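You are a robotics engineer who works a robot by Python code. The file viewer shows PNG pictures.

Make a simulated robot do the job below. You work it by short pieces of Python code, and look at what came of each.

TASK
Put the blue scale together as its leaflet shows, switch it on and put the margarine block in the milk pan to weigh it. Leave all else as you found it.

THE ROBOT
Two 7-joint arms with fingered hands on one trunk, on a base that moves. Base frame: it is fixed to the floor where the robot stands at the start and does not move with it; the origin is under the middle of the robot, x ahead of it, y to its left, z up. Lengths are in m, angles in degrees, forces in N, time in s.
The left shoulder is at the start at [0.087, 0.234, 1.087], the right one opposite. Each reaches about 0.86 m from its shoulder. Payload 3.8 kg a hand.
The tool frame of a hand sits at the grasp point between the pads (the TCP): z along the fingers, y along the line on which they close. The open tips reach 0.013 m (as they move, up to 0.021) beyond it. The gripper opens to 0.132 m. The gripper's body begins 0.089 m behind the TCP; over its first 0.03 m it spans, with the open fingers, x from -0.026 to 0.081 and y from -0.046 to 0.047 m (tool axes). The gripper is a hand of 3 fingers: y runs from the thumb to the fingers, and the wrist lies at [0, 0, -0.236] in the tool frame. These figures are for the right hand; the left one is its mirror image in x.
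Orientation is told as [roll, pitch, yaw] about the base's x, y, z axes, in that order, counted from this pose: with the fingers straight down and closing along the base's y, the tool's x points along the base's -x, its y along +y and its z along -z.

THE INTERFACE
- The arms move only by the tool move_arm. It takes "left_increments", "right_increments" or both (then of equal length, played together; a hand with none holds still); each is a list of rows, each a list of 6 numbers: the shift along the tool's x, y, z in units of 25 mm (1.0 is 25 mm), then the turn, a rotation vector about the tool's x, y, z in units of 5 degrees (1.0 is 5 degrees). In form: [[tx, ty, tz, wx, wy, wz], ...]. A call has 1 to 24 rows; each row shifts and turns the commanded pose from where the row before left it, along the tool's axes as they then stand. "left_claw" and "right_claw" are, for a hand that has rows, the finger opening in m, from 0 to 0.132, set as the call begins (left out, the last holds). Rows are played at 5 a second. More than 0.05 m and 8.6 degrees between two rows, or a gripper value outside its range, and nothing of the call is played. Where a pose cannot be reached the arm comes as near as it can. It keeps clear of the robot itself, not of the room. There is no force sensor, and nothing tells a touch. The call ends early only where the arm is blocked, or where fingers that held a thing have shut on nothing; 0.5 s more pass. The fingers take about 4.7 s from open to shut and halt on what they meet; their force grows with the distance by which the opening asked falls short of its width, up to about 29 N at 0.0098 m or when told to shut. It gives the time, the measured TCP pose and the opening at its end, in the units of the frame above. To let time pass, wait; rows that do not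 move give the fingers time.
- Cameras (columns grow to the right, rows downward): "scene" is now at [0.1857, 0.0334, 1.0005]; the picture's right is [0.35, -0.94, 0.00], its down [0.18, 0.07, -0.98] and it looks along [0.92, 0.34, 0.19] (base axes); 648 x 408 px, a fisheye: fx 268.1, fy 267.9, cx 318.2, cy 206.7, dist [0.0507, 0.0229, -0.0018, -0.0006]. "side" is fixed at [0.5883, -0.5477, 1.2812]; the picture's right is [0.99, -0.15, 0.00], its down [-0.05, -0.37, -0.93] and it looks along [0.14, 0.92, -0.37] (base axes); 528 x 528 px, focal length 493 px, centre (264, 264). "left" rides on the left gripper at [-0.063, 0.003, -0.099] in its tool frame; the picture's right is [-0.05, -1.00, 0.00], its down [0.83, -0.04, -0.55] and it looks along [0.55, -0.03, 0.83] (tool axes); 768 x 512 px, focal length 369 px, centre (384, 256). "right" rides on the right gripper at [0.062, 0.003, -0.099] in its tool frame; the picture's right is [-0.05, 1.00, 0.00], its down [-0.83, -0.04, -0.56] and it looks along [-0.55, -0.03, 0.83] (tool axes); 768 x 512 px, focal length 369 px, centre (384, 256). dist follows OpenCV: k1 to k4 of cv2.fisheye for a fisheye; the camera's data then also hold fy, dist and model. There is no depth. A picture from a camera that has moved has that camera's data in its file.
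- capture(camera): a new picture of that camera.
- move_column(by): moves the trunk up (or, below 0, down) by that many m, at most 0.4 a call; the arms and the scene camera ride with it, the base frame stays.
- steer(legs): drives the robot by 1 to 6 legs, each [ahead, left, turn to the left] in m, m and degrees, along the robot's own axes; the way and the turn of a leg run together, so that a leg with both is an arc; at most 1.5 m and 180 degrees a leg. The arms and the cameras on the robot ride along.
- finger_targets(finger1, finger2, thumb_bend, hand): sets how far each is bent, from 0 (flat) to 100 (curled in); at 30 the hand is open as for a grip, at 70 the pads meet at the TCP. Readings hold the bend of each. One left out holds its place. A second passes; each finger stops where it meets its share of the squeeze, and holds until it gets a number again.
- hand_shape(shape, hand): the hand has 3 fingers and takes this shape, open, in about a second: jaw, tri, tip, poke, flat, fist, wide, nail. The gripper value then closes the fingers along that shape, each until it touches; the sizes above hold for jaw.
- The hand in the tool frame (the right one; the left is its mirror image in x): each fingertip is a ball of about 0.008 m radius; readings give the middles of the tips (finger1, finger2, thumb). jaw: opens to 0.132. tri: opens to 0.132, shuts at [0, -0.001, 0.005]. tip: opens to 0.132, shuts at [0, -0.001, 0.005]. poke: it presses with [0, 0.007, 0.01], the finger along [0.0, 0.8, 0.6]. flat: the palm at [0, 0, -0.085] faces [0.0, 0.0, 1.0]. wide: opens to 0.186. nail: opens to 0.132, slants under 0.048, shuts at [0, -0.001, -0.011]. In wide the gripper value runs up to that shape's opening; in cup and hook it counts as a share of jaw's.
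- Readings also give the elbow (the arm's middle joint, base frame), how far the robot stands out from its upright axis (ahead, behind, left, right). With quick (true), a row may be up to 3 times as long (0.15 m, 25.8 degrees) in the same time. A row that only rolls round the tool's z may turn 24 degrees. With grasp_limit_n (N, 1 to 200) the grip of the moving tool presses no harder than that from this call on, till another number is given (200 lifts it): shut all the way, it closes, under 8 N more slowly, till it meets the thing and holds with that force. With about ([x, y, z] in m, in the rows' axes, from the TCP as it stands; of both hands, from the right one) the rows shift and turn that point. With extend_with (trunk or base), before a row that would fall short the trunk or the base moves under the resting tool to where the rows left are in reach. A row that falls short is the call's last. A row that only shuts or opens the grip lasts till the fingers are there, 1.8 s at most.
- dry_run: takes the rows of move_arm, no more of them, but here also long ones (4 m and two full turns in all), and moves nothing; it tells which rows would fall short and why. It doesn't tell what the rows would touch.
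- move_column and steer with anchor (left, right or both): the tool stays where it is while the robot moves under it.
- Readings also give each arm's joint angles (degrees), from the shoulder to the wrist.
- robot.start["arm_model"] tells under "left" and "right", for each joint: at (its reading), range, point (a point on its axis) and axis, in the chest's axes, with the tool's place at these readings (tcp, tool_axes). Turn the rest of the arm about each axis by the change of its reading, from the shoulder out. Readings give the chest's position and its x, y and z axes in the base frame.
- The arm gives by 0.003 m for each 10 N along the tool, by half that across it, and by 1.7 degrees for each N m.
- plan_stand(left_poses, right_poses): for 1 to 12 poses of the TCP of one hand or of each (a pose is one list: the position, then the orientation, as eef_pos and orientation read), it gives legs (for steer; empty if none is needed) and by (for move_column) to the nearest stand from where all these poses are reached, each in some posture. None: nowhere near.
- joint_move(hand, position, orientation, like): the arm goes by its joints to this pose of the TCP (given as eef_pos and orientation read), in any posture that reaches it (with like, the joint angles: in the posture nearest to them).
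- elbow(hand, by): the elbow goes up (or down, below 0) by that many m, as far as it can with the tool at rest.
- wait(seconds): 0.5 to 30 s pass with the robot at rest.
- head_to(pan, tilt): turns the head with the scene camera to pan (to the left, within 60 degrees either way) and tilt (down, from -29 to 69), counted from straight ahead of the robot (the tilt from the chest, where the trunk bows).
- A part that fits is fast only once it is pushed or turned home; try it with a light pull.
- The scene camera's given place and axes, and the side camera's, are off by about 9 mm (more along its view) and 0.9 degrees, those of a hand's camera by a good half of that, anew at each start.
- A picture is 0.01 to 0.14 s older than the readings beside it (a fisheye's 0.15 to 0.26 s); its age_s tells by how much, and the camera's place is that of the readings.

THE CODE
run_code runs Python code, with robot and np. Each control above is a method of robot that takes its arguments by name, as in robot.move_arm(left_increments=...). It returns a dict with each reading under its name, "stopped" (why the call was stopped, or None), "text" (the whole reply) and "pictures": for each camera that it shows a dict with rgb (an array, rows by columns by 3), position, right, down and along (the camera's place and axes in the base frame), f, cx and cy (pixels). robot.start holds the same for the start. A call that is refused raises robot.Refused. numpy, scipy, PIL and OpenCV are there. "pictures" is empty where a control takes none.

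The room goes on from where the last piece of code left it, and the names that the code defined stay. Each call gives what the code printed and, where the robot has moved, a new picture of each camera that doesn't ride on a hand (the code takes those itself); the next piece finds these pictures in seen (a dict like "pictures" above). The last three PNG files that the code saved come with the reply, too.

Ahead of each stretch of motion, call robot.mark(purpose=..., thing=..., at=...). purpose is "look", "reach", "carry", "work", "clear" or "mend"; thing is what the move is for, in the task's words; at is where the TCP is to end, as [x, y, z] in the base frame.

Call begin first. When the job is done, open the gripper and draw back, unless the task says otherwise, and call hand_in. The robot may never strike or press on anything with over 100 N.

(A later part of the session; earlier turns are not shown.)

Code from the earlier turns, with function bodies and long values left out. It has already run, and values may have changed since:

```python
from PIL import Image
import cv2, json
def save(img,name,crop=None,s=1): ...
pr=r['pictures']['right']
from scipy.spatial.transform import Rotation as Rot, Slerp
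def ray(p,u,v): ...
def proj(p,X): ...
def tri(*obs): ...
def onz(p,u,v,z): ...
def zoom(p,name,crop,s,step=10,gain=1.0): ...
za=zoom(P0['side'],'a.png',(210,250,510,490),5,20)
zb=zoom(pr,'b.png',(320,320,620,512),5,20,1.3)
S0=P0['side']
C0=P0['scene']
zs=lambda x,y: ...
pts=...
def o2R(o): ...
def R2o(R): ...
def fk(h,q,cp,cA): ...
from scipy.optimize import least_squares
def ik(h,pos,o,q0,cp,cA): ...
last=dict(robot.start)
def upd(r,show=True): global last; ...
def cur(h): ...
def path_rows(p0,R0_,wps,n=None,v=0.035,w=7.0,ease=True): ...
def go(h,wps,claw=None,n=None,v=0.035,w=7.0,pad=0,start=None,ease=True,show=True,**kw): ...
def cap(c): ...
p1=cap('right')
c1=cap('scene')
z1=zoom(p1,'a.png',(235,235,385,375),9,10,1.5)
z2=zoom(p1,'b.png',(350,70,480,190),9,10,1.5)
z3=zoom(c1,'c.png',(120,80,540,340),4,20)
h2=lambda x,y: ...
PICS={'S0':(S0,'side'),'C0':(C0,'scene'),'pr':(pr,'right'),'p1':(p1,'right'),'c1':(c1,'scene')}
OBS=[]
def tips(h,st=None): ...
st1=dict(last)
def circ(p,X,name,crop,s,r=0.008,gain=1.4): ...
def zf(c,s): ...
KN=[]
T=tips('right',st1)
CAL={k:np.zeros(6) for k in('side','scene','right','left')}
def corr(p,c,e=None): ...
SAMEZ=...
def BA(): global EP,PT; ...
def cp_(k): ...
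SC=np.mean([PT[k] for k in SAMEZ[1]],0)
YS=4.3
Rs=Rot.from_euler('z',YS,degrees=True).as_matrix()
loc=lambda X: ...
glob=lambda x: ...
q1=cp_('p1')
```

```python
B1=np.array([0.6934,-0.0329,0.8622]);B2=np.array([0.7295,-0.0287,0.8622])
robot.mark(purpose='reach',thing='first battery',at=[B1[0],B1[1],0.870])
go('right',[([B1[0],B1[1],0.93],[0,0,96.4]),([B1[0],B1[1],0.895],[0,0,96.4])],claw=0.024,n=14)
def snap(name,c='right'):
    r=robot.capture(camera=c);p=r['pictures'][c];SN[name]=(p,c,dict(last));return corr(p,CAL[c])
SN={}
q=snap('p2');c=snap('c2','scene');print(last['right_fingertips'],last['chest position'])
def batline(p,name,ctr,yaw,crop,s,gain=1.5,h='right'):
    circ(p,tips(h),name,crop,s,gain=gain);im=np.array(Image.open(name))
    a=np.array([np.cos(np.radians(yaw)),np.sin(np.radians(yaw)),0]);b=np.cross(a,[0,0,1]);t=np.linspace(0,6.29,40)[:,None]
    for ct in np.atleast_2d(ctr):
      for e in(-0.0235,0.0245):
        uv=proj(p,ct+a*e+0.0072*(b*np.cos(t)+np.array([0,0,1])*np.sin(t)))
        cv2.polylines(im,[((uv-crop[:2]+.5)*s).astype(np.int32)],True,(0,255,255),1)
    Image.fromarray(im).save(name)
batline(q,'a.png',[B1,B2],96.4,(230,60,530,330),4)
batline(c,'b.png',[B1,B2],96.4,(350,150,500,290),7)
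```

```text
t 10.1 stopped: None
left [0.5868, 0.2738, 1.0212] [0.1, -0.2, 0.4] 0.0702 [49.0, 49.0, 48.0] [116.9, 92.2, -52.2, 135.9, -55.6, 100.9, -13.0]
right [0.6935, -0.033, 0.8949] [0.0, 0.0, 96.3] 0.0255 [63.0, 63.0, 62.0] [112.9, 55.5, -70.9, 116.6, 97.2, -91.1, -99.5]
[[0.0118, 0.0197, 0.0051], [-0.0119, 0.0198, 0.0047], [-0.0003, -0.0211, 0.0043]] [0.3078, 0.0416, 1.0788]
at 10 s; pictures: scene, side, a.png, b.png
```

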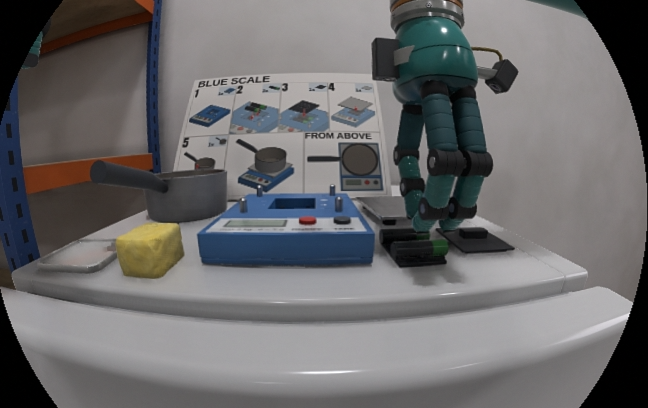

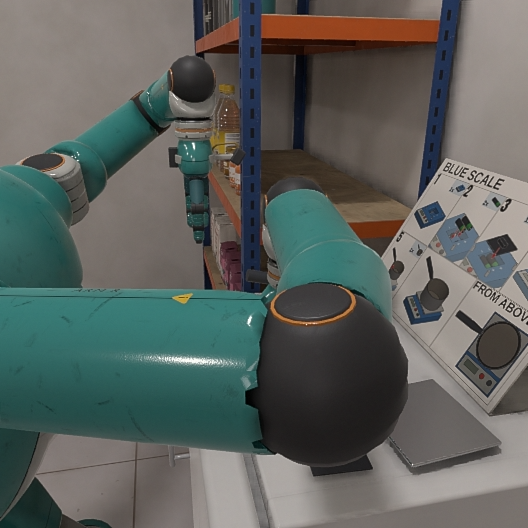

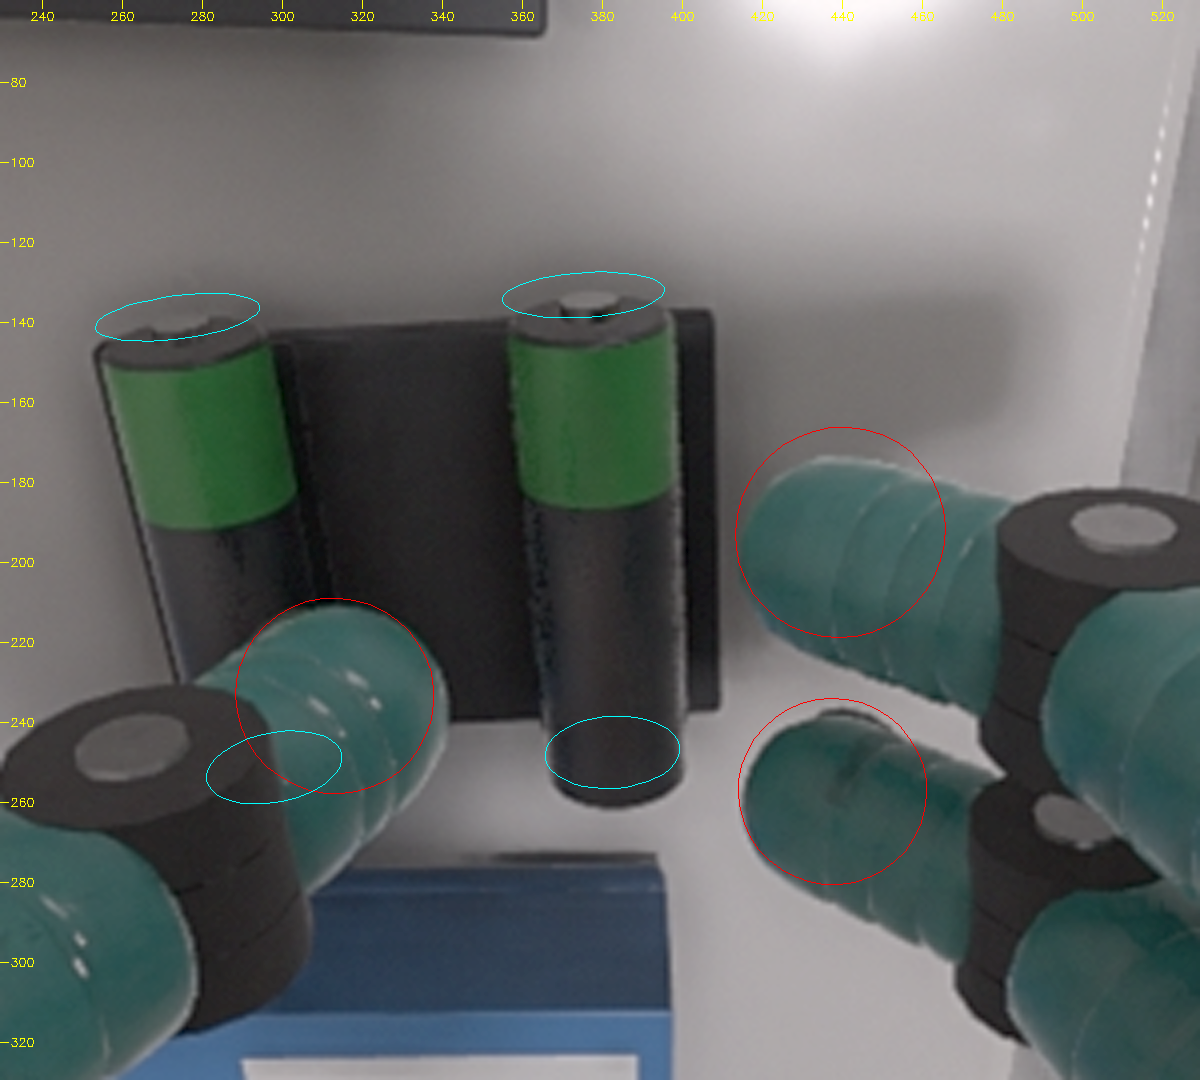

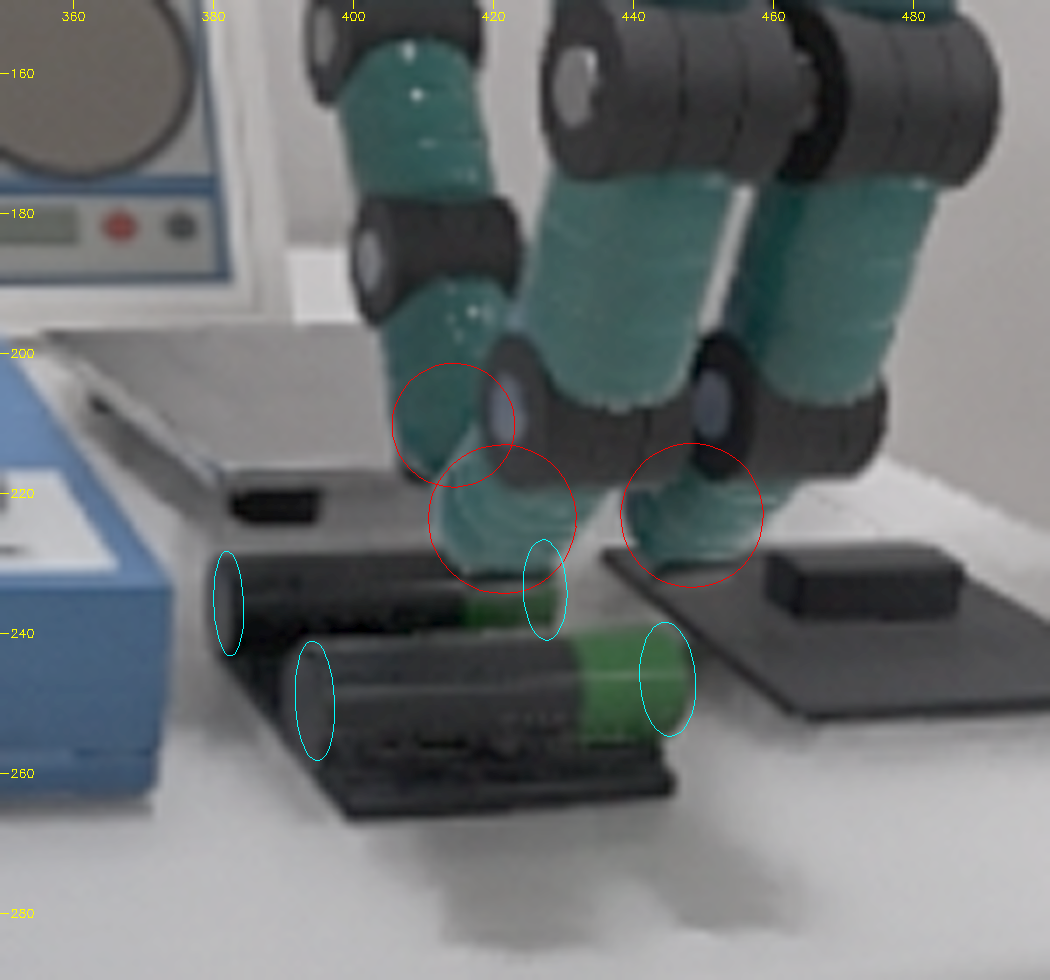

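```python
def addpic(n): PICS[n]=SN[n][:2]
addpic('p2');addpic('c2')
f=zf((230,60),4)
for k,uv in {'scale FR top':(671,1011),'scale FR bot':(662,868),'cover FL':(547,36),'bat1 +':(590,302),'bat2 +':(180,324)}.items(): OBS.append((k,'p2',f(*uv)))
for k,p,uv in list(OBS):
    if p=='c1': OBS.append((k,'c2',uv))
for X,uv in zip(tips('right'),[(840,553),(836,803),(350,697)]): KN.append((X,'p2',f(*uv),1.5))
for X,uv in zip(tips('right'),[(688,507),(503,513),(452,425)]): KN.append((X,'c2',zf((350,150),7)(*uv),1.5))
def camintool(p,st,h='right'):
    R=o2R(st[h+'_orientation']);return R.T@(p['position']-np.array(st[h+'_eef_pos'])),R.T@p['along'],R.T@p['right']
print(camintool(pr,robot.start),camintool(p1,st1),camintool(SN['p2'][0],SN['p2'][2]),sep='\n')
BA()
for k in ['bat1 +','bat2 +','scale FR top','bay FR','bay BL']: print(k,PT[k])
print(EP)
save(q['rgb'],'a.png',None,2)
```

```text
(array([ 0.0624,  0.0036, -0.1001]), array([-0.5564, -0.0301,  0.8303]), array([-0.055 ,  0.9984, -0.0007]))
(array([ 0.0626,  0.0029, -0.0982]), array([-0.5537, -0.028 ,  0.8323]), array([-0.0506,  0.9987, -0.0001]))
(array([ 0.0617,  0.0037, -0.0989]), array([-0.5543, -0.0289,  0.8318]), array([-0.0524,  0.9986, -0.0002]))
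side [-0.0024  0.0026 -0.    ] [-0.2048 -0.2256 -0.7152]
scene [0.0041 0.0105 0.0172] [-0.7533  0.1389  0.2442]
right [ 0.0016  0.0023 -0.0005] [ 0.0384 -0.0398 -0.2603]
left [ 0. -0.  0.] [-0. -0. -0.]
rms 0.8492554132251948 7.996328567215443
bat1 + [ 0.6959 -0.057   0.8619]
bat2 + [ 0.7323 -0.0529  0.8624]
scale FR top [0.6836 0.0108 0.8792]
bay FR [0.7667 0.0624 0.8794]
bay BL [0.8243 0.1193 0.8793]
{'S0': array([-0.    ,  0.    , -0.    , -0.0001, -0.0001, -0.0001]), 'C0': array([ 0.0001,  0.    ,  0.0001, -0.0001,  0.0003,  0.0003]), 'pr': array([-0.    ,  0.0002,  0.0001, -0.001 , -0.0001, -0.0005]), 'p1': array([ 0.0003,  0.0003,  0.0001, -0.0002,  0.0001,  0.0007]), 'c1': array([-0.    , -0.0001, -0.0001,  0.0001, -0.0001, -0.0001]), 'p2': array([-0.0002, -0.0009, -0.0003,  0.0016,  0.    , -0.0002]), 'c2': array([-0.    ,  0.0001,  0.    , -0.0001, -0.0001, -0.0002])}
at 10 s; pictures: a.png
```

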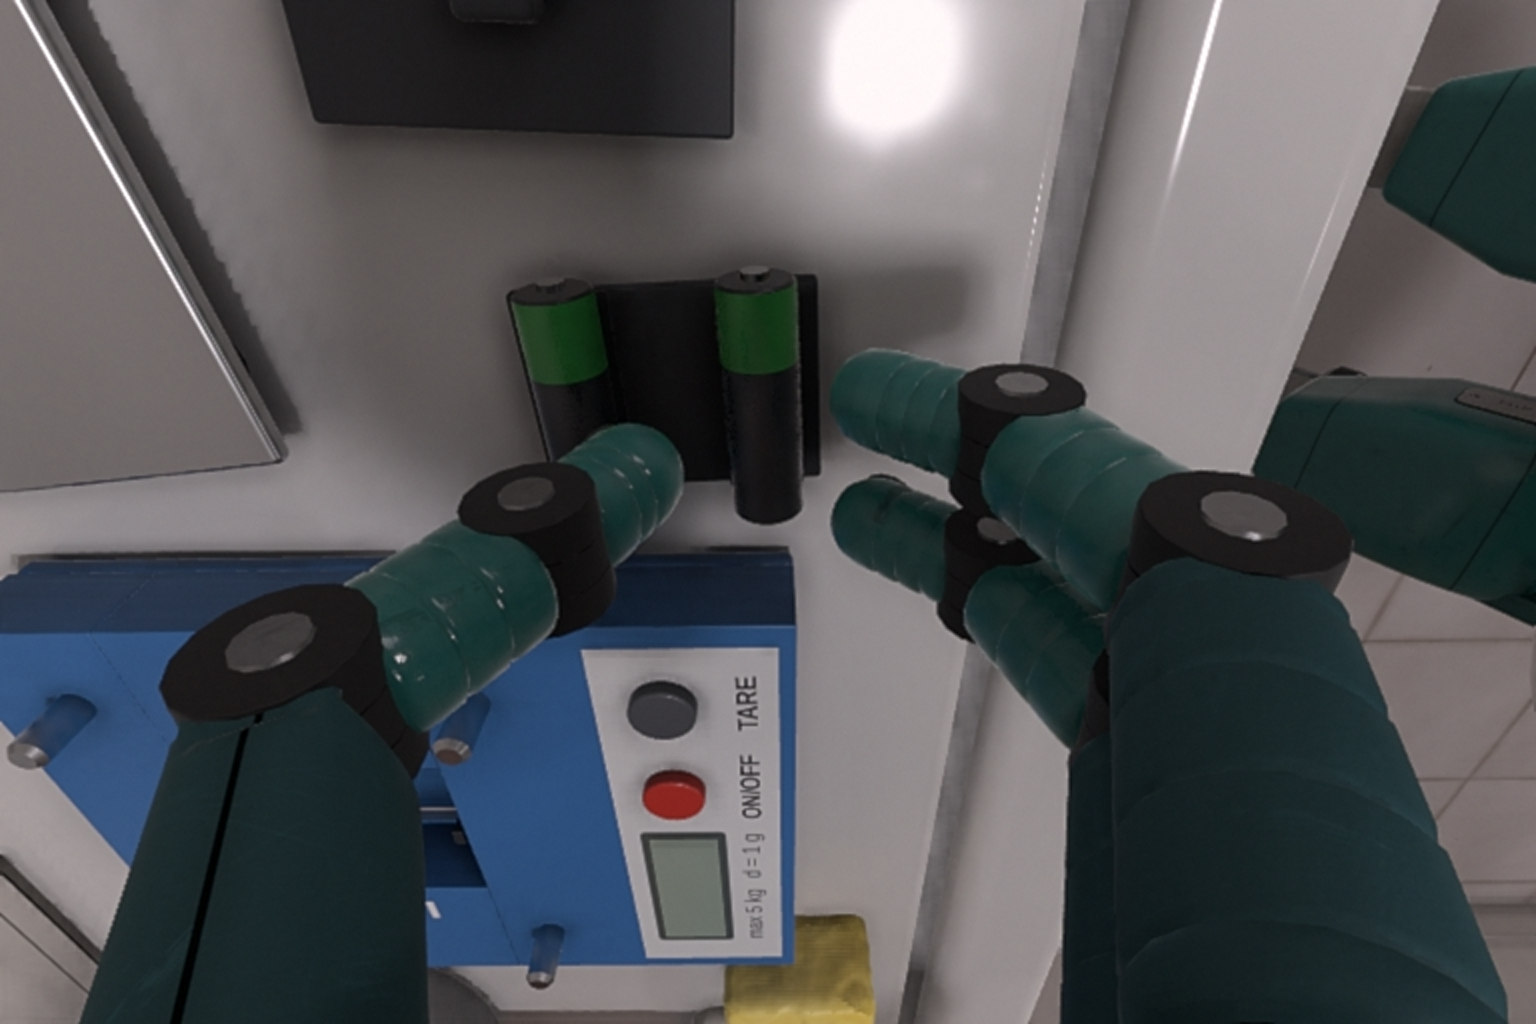

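```python
MOUNT={}
def setmount(h,L):
    ps=[];As=[]
    for p,st in L:
        R=o2R(st[h+'_orientation']);ps.append(R.T@(p['position']-np.array(st[h+'_eef_pos'])));As.append(R.T@np.array([p['right'],p['down'],p['along']]).T)
    MOUNT[h]=(np.mean(ps,0),Rot.from_matrix(As).mean().as_matrix())
setmount('right',[(pr,robot.start),(p1,st1),(SN['p2'][0],SN['p2'][2])])
def fromtcp(p,st,h):
    q=dict(p);R=o2R(st[h+'_orientation']);q['position']=np.array(st[h+'_eef_pos'])+R@MOUNT[h][0];q['right'],q['down'],q['along']=(R@MOUNT[h][1]).T;return q
PICS['pr']=(fromtcp(pr,robot.start,'right'),'right');PICS['p1']=(fromtcp(p1,st1,'right'),'right');PICS['p2']=(fromtcp(SN['p2'][0],SN['p2'][2],'right'),'right')
def snap(name,c='right'):
    p=robot.capture(camera=c)['pictures'][c]
    if c in MOUNT: p=fromtcp(p,last,c)
    SN[name]=(p,c,dict(last));return corr(p,CAL[c])
BA()
for k in ['bat1 +','bat2 +','scale FR top','bay FR','bay BL']: print(k,PT[k])
print(EP)
q=cp_('p2');A,B,C_,D=[onz(q,*f(*u),0.8621) for u in[(509,330),(672,318),(551,780),(684,774)]]
print((A+B)/2,(C_+D)/2,np.linalg.norm(A-B))
```

```text
side [-0.0029  0.0023  0.0001] [-0.2254 -0.1847 -0.7358]
scene [0.0042 0.0106 0.0173] [-0.751   0.1184  0.2426]
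right [ 0.0014  0.0019 -0.0002] [ 0.0591 -0.023  -0.2494]
left [ 0.  0. -0.] [-0.  0. -0.]
rms 0.8622197262748758 8.021227011458052
bat1 + [ 0.6959 -0.0569  0.862 ]
bat2 + [ 0.7323 -0.0529  0.8624]
scale FR top [0.6836 0.0108 0.8792]
bay FR [0.7668 0.0624 0.8794]
bay BL [0.8245 0.1193 0.8793]
{'S0': array([-0.    ,  0.    ,  0.    , -0.0001, -0.    , -0.0001]), 'C0': array([ 0.0001,  0.0001,  0.0001, -0.0001,  0.0003,  0.0003]), 'pr': array([-0.0001,  0.0006, -0.0002, -0.005 , -0.0004,  0.0009]), 'p1': array([ 0.    , -0.0001,  0.0003,  0.0007,  0.    , -0.0007]), 'c1': array([-0.    , -0.0001, -0.0001,  0.0001, -0.0001, -0.0001]), 'p2': array([ 0.0001, -0.0003, -0.0001,  0.001 ,  0.0004, -0.0002]), 'c2': array([-0.    ,  0.    ,  0.    , -0.0001, -0.0002, -0.0002])}
[ 0.6957 -0.0551  0.8621] [ 0.6903 -0.0068  0.8621] 0.014643840373693437
at 10 s; pictures: none, as the robot has not moved
```

```python
SC=np.mean([PT[k] for k in SAMEZ[1]+['bay FR','bay BR','bay BL','bay FL']],0);SC[2]=0;print(SC)
B1=np.array([0.693,-0.032,0.8621]);B2=np.array([0.7294,-0.028,0.8621])
CMD={'right':(np.array([0.6934,-0.0329,0.895]),o2R([0,0,96.4]))}
robot.mark(purpose='reach',thing='first battery',at=[0.6925,-0.032,0.8705])
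go('right',[([0.6925,-0.032,0.8705],[0,0,96.4])],claw=0.020,n=4)
upd(robot.move_arm(right_increments=[[0]*6],right_claw=0.0,grasp_limit_n=8))
print(last['text'])
q=snap('p3');c=snap('c3','scene')
batline(q,'a.png',[B1,B2],96.4,(230,60,530,330),4)
batline(c,'b.png',[B1,B2],96.4,(350,150,500,290),7)
```

```text
[0.7956 0.0907 0.    ]
t 11.3 stopped: None
left [0.5869, 0.2738, 1.0212] [0.1, -0.2, 0.4] 0.0702 [49.0, 49.0, 48.0] [116.9, 92.2, -52.2, 135.9, -55.6, 100.9, -13.0]
right [0.6917, -0.0317, 0.8701] [0.0, 0.0, 96.3] 0.0187 [64.0, 64.0, 65.0] [110.4, 54.7, -72.3, 117.1, 94.1, -89.4, -99.0]
t 12.2 stopped: None
left [0.5869, 0.2738, 1.0212] [0.1, -0.2, 0.4] 0.0702 [49.0, 49.0, 48.0] [116.9, 92.2, -52.2, 135.9, -55.6, 100.9, -13.0]
right [0.6917, -0.0319, 0.87] [0.0, 0.0, 96.3] 0.0091 [67.0, 67.0, 67.0] [110.4, 54.7, -72.3, 117.1, 94.1, -89.4, -99.0]
time: 12.2
left_eef_pos: [0.5869, 0.2738, 1.0212]
left_orientation: [0.1, -0.2, 0.4]
left_opening: 0.0702
left_shape: jaw
left_bend: [49.0, 49.0, 48.0]
left_fingertips: [[-0.0115, 0.0433, 0.006], [0.0121, 0.0434, 0.0058], [0.0, -0.0442, 0.0037]]
left_joint angles: [116.9, 92.2, -52.2, 135.9, -55.6, 100.9, -13.0]
left_elbow: [0.4991, 0.5505, 1.1829]
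right_eef_pos: [0.6917, -0.0319, 0.87]
right_orientation: [0.0, 0.0, 96.3]
right_opening: 0.0091
right_shape: jaw
right_bend: [67.0, 67.0, 67.0]
right_fingertips: [[0.0125, 0.0127, 0.0044], [-0.0128, 0.0134, 0.0052], [-0.0004, -0.0122, 0.0036]]
right_joint angles: [110.4, 54.7, -72.3, 117.1, 94.1, -89.4, -99.0]
right_elbow: [0.6503, -0.3315, 1.1081]
right joints allow a turn about the tool's z of: [270.0, -70.0]
trunk travel left (down, up): [-0.379, 0.102]
robot x, y, heading: [0.2662, 0.0392, 0.2]
stands out: [0.484, 0.28, 0.57, 0.429]
chest position: [0.3079, 0.0416, 1.0788]
chest axes: [[0.8963, 0.0034, -0.4434], [-0.0038, 1.0, 0.0], [0.4434, 0.0017, 0.8963]]
head pan, tilt: [3.0, 12.0]
at 12 s; pictures: scene, side, a.png, b.png
```

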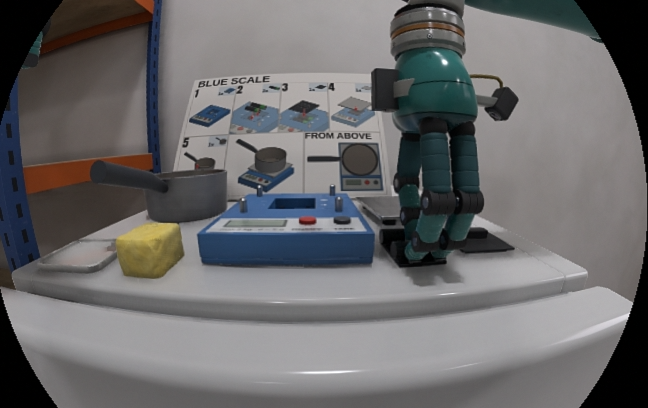

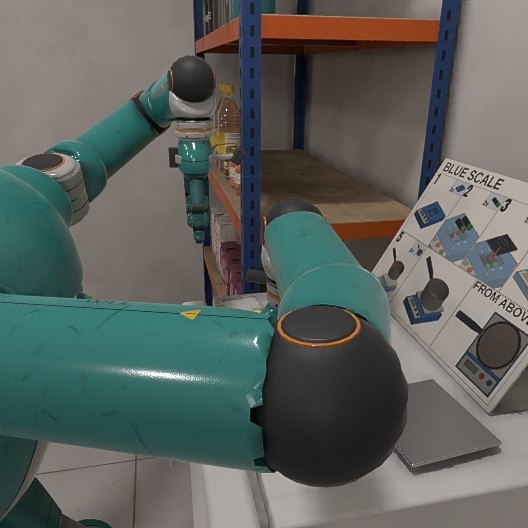

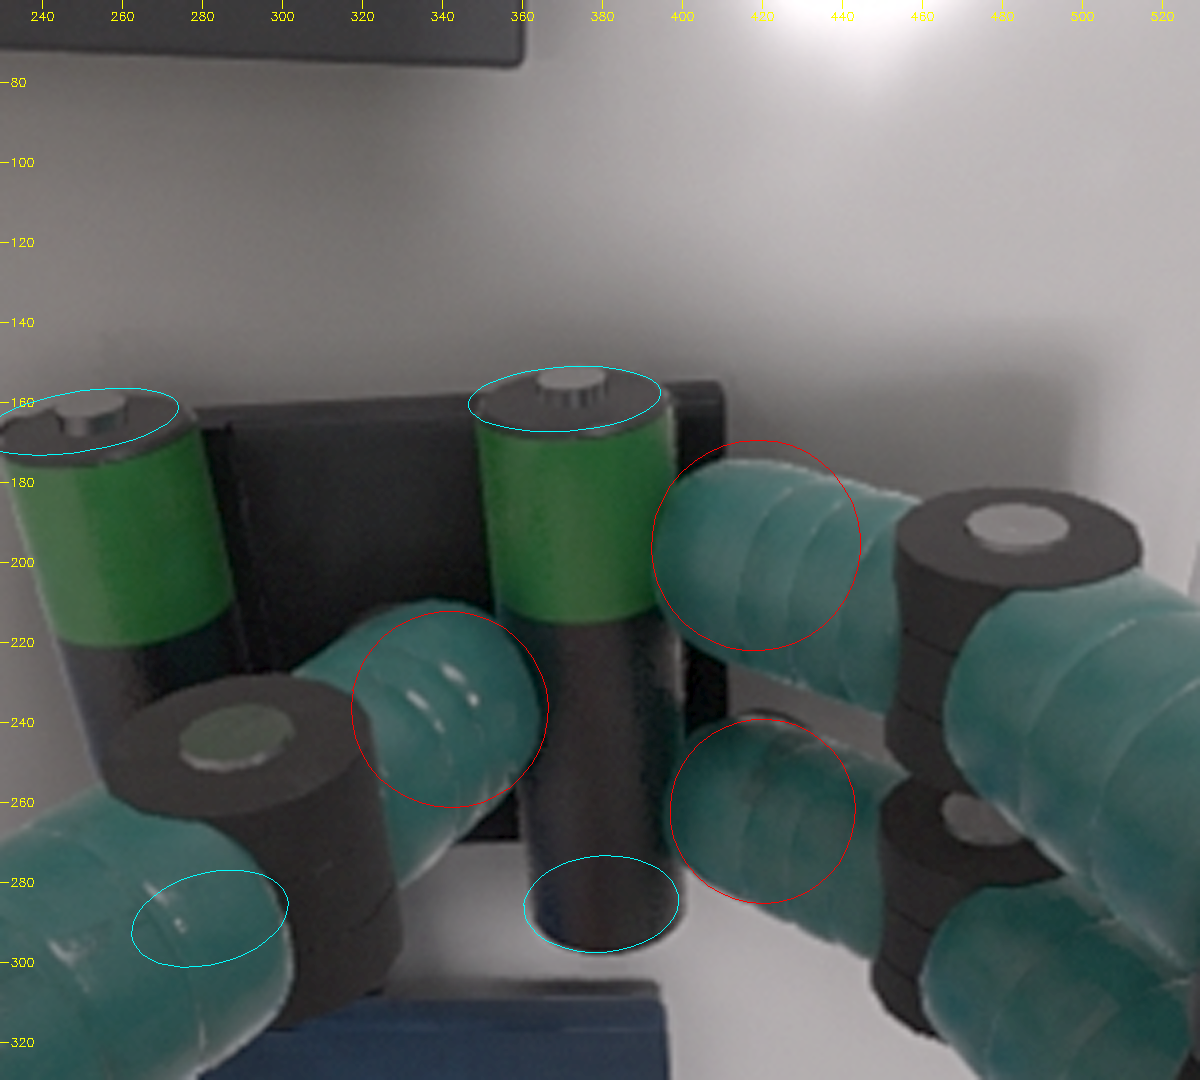

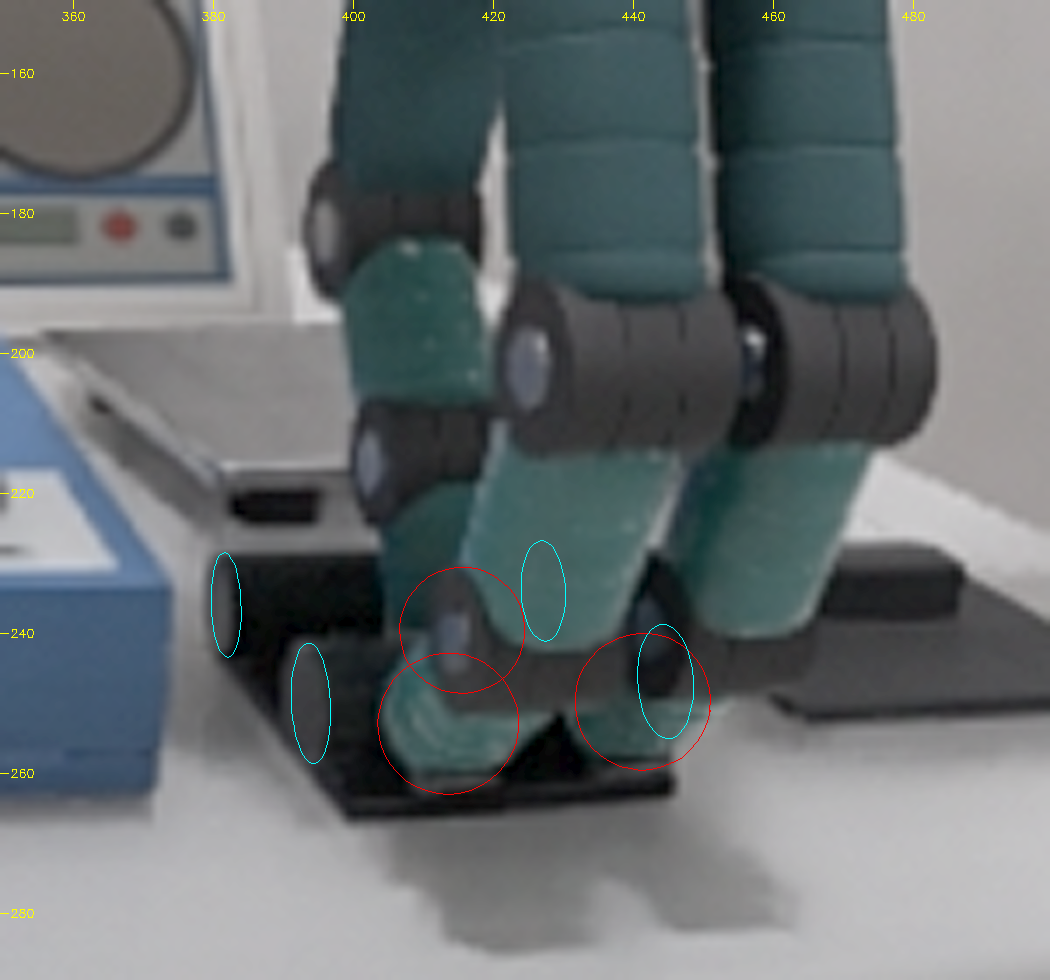

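```python
slotB=glob([0.0128,0,0]);slotF=glob([-0.0128,0,0])
robot.mark(purpose='carry',thing='first battery',at=[slotB[0],slotB[1],0.889])
go('right',[([0.692,-0.032,0.884],[0,0,96.3])],n=3)
print(last['right_fingertips'])
def intool(X,h='right'): p,R=cur(h);return R.T@(np.array(X)-p)
def fromtool(x,h='right'): p,R=cur(h);return p+R@np.array(x)
bt=np.array([0,-0.0005,0.008])
q=snap('p4');c=snap('c4','scene')
batline(q,'a.png',[fromtool(bt)],96.4,(230,60,530,330),4)
batline(c,'b.png',[fromtool(bt)],96.4,(350,150,500,290),7)
```

```text
t 13.3 stopped: None
left [0.5869, 0.2738, 1.0212] [0.1, -0.2, 0.4] 0.0702 [49.0, 49.0, 48.0] [116.9, 92.2, -52.2, 135.9, -55.6, 100.9, -13.0]
right [0.6935, -0.0328, 0.885] [0.0, 0.0, 96.3] 0.009 [67.0, 67.0, 67.0] [111.6, 55.0, -71.2, 116.8, 95.9, -90.6, -99.2]
[[0.0125, 0.0127, 0.0044], [-0.0128, 0.0134, 0.0052], [-0.0004, -0.0122, 0.0036]]
at 13 s; pictures: scene, side, a.png, b.png
```

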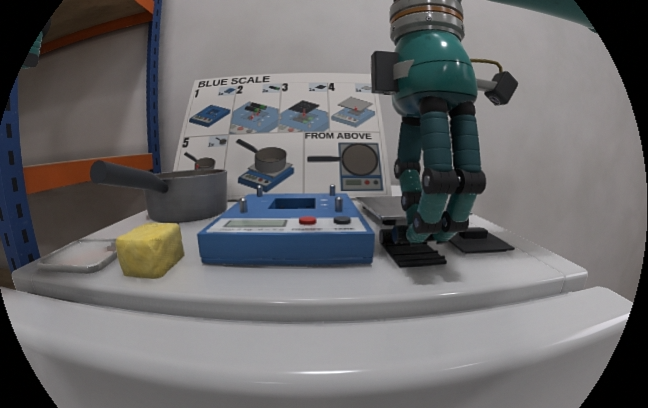

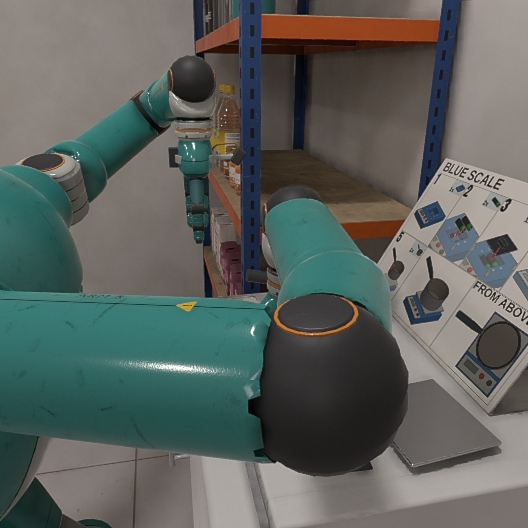

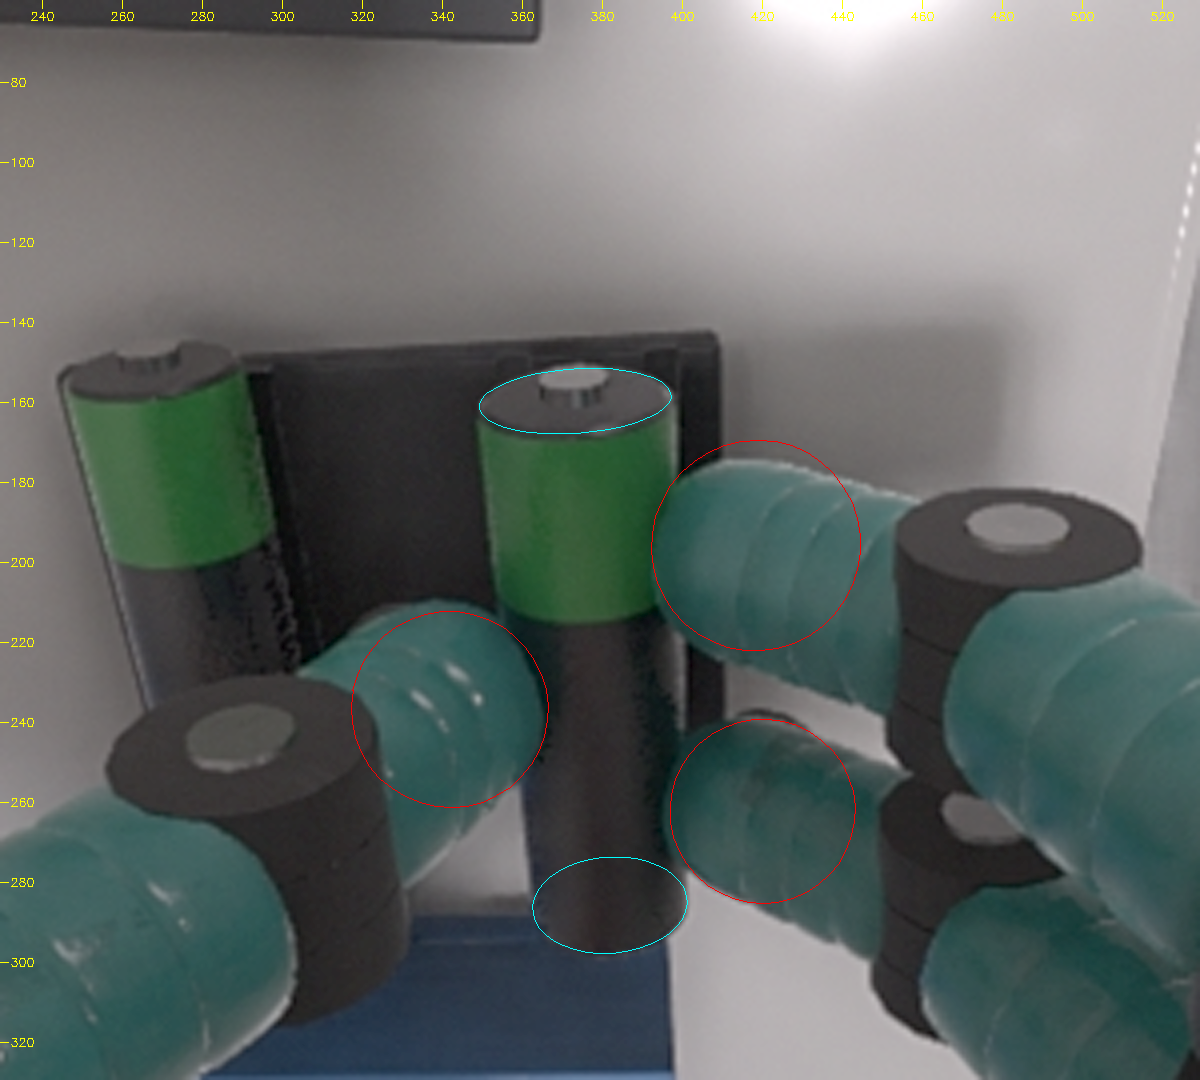

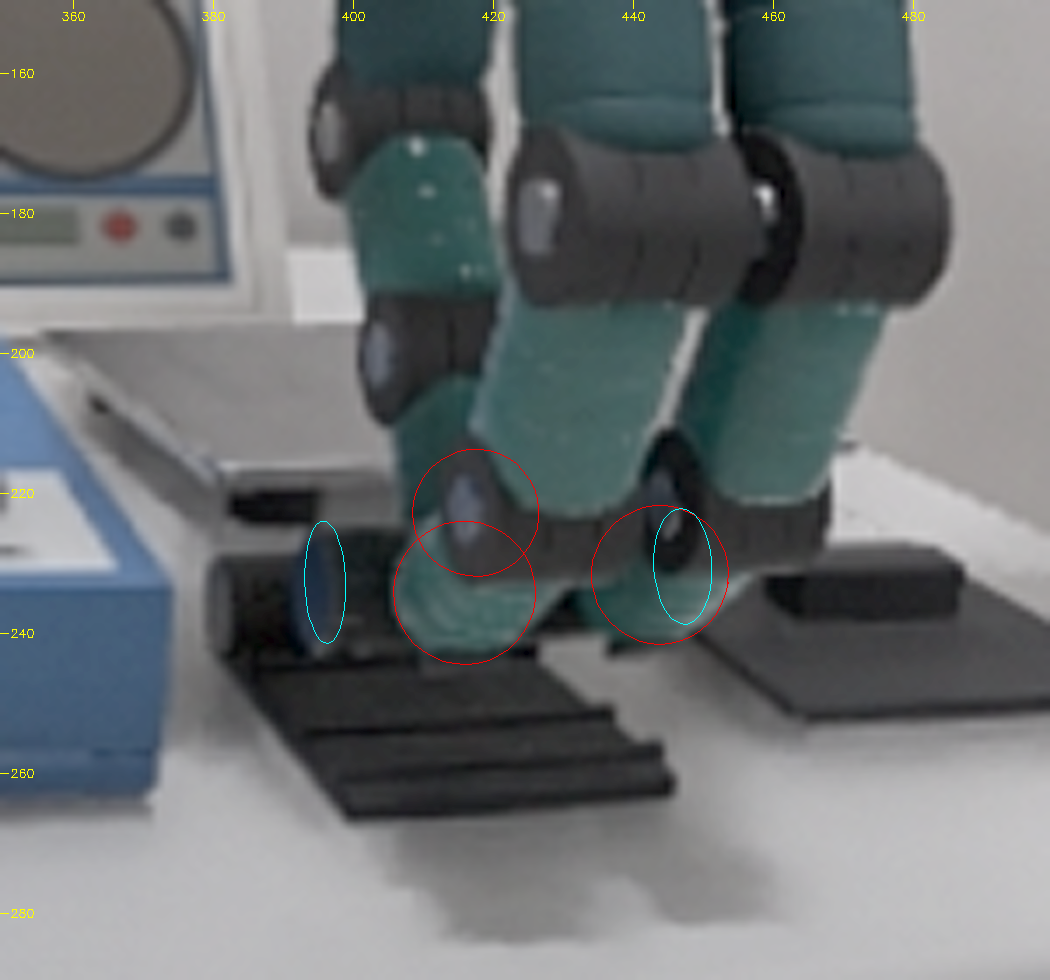

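```python
bt=np.array([-0.0003,-0.0005,0.008])
def tcp_for(X,o,t): return np.array(X)-o2R(o)@np.array(t)
O=[0,0,94.3]
tg=tcp_for([slotB[0],slotB[1],0.890],O,bt)
go('right',[([0.697,-0.028,0.915],[0,0,96]),([0.725,0.002,0.932],[0,0,95.5]),([tg[0]-0.012,tg[1]-0.012,0.928],O),([tg[0],tg[1],0.914],O),(tg,O)],v=0.022)
print(tg,last['right_fingertips'],last['chest position'])
q=snap('p5');c=snap('c5','scene')
def overlay(name,p,crop,s,polys,col=(255,255,0),closed=True):
    im=np.array(Image.open(name))
    for P in polys: cv2.polylines(im,[((proj(p,np.array(P))-crop[:2]+.5)*s).astype(np.int32)],closed,col,1)
    Image.fromarray(im).save(name)
bay=[PT[k] for k in('bay FR','bay BR','bay BL','bay FL')]
cr=(260,80,560,350)
batline(q,'a.png',[fromtool(bt)],94.3,cr,4);overlay('a.png',q,cr,4,[bay])
batline(c,'b.png',[fromtool(bt)],94.3,(240,150,350,230),9);overlay('b.png',c,(240,150),9,[bay])
```

```text
t 16.2 stopped: None
left [0.5868, 0.2738, 1.0214] [0.1, -0.2, 0.4] 0.0702 [49.0, 49.0, 48.0] [116.9, 92.2, -52.2, 135.9, -55.6, 100.9, -13.0]
right [0.8072, 0.0936, 0.896] [0.0, 0.1, 94.7] 0.009 [67.0, 67.0, 67.0] [119.9, 28.4, -74.6, 71.9, 94.8, -92.5, -114.8]
[0.8079 0.0913 0.898 ] [[0.0125, 0.0127, 0.0044], [-0.0128, 0.0134, 0.0052], [-0.0004, -0.0122, 0.0036]] [0.3078, 0.0416, 1.079]
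at 16 s; pictures: scene, side, a.png, b.png
```

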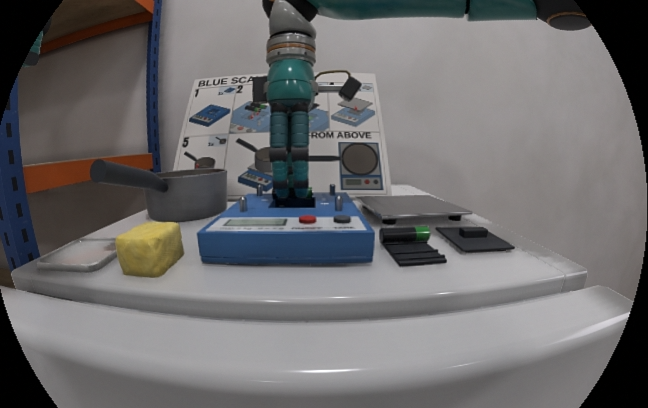

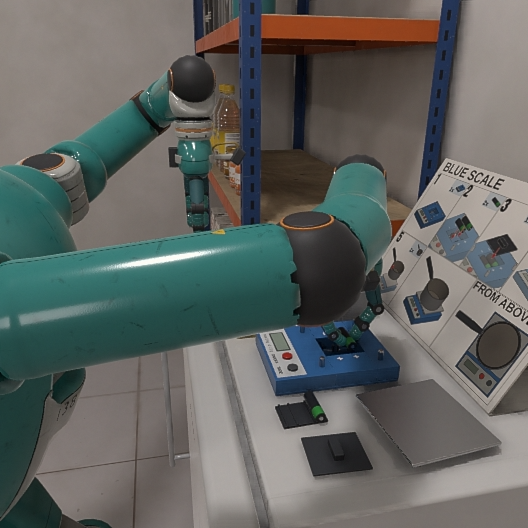

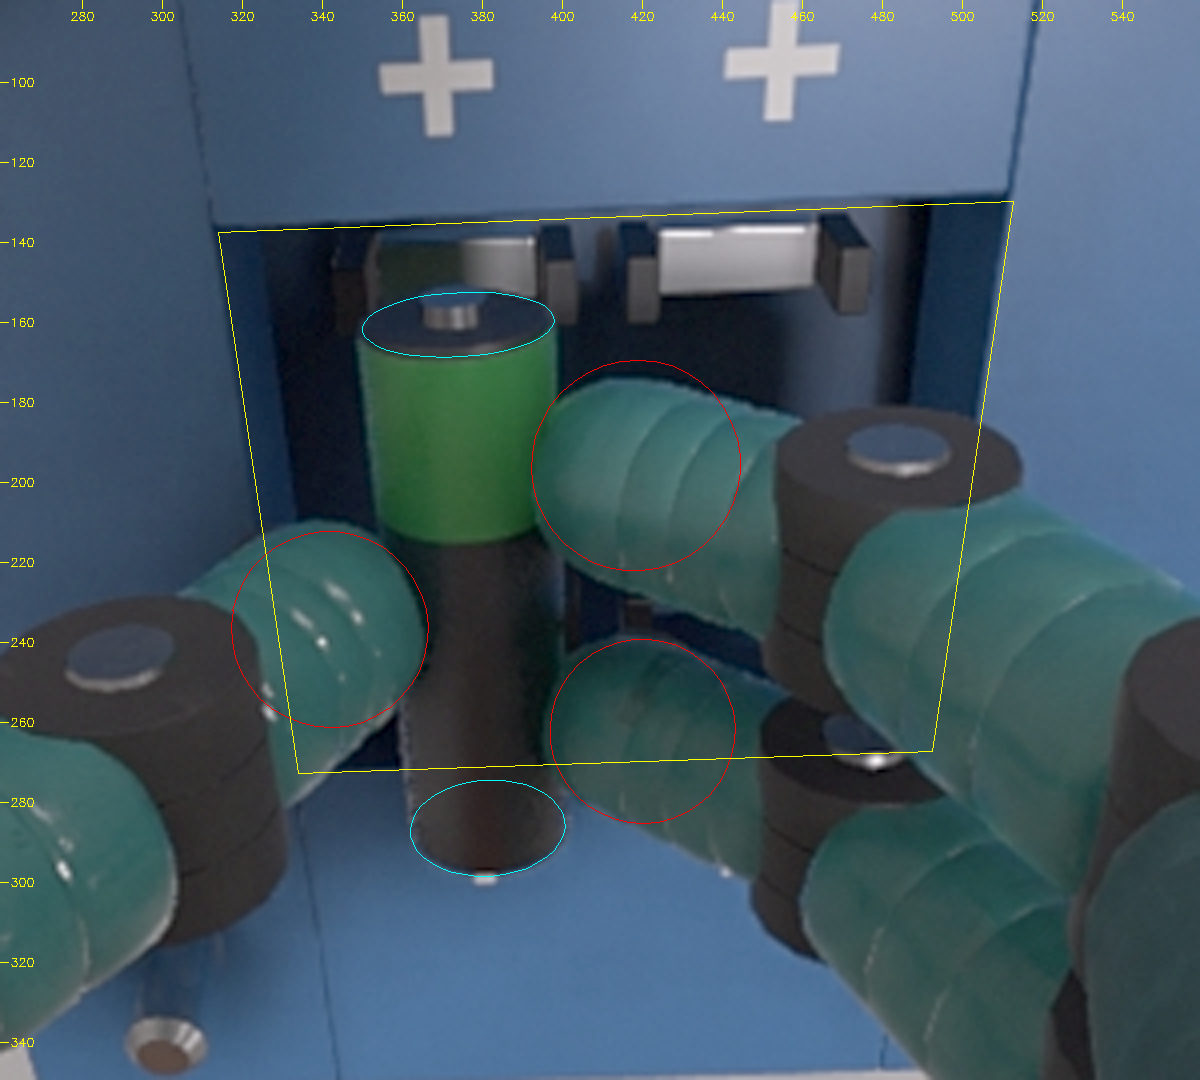

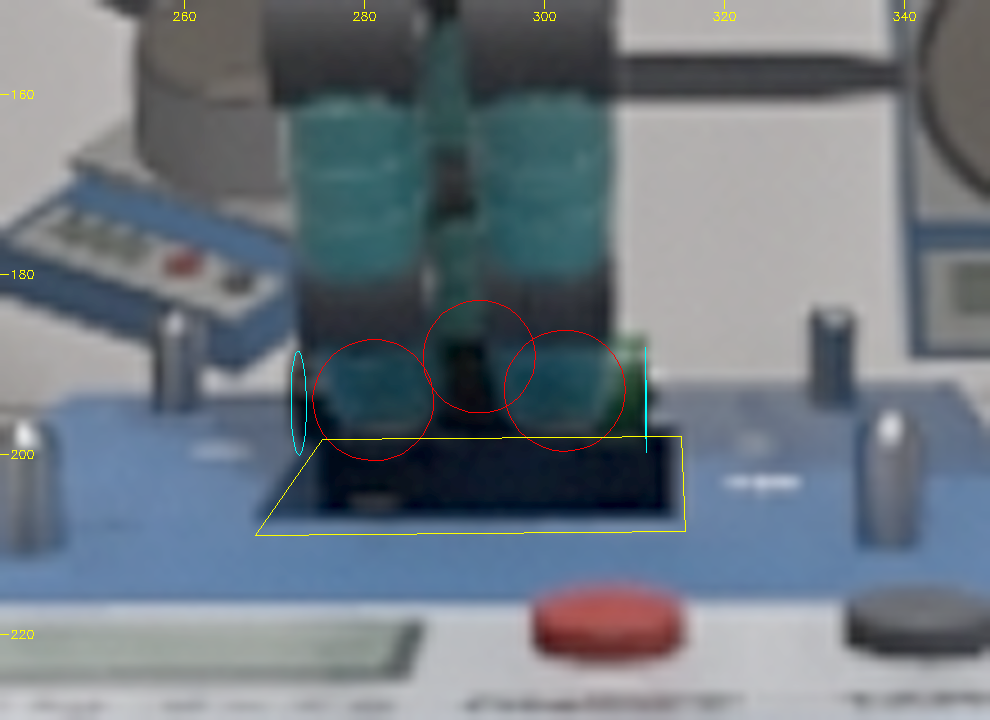

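```python
f=zf((260,80),4)
addpic('p5')
for k,uv in {'plusB':(436,76),'plusF':(782,60),'bay BR':(213,226),'bay FR':(1008,191),'pinBL top':(162,1056)}.items(): OBS.append((k,'p5',f(*uv)))
BA()
SC=np.mean([PT[k] for k in SAMEZ[1]+['bay FR','bay BR','bay BL','bay FL']],0);SC[2]=0;print(SC,EP['p5'])
for k in SAMEZ[0]+SAMEZ[1]: print(k,loc(PT[k]))
q=cp_('p5')
for z in (0.887,0.888,0.889):
    A,B,C_,D,N=[loc(onz(q,*f(*u),z)) for u in[(356,326),(555,318),(409,831),(565,827),(451,297)]]
    print(z,(A+B)/2,(C_+D)/2,N,np.linalg.norm(A-B))
for u in [(562,290),(643,287),(852,280)]: print(loc(onz(q,*f(*u),0.870)))
save(q['rgb'],'a.png',None,2)
s5=snap('s5','side');batline(s5,'b.png',[fromtool(bt)],94.3,(300,310,400,380),10)
```

```text
side [-0.0033  0.0023  0.0002] [-0.2272 -0.1523 -0.7312]
scene [0.0042 0.0105 0.0174] [-0.753   0.1349  0.2483]
right [ 0.0016  0.0021 -0.0001] [ 0.0822 -0.0406 -0.2165]
left [-0.  0.  0.] [-0. -0.  0.]
rms 0.854998456517755 8.029734259995394
[0.7957 0.0906 0.    ] [ 0.0001  0.0002  0.0001 -0.      0.0003  0.0002]
scale FR top [-0.1177 -0.0712  0.8792]
scale FL top [-0.1178  0.071   0.8793]
scale BR top [ 0.0658 -0.0717  0.8793]
scale BL top [0.0663 0.0725 0.8789]
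bay FR [-0.0307 -0.0262  0.8793]
bay BR [ 0.0311 -0.0263  0.8793]
bay BL [0.0309 0.0263 0.8793]
bay FL [-0.0309  0.0262  0.8794]
plusF [-0.0125 -0.0366  0.8798]
plusB [ 0.0129 -0.0366  0.8796]
minF [-0.0124  0.0374  0.8796]
minB [0.0132 0.0376 0.8795]
pinFR top [-0.0453 -0.0501  0.8937]
pinBR top [ 0.0447 -0.05    0.8937]
pinFL top [-0.045   0.0501  0.894 ]
pinBL top [0.0451 0.05   0.894 ]
0.887 [ 0.0122 -0.0204  0.887 ] [0.0121 0.0284 0.887 ] [ 0.0124 -0.0224  0.887 ] 0.01511088080207482
0.888 [ 0.0122 -0.0208  0.888 ] [0.0121 0.0277 0.888 ] [ 0.0124 -0.0227  0.888 ] 0.014972767673789552
0.889 [ 0.0121 -0.0211  0.889 ] [0.012  0.0269 0.889 ] [ 0.0123 -0.023   0.889 ] 0.014834654545504393
[ 0.0036 -0.017   0.87  ]
[-0.0034 -0.017   0.87  ]
[-0.0214 -0.0169  0.87  ]
at 16 s; pictures: a.png, b.png
```

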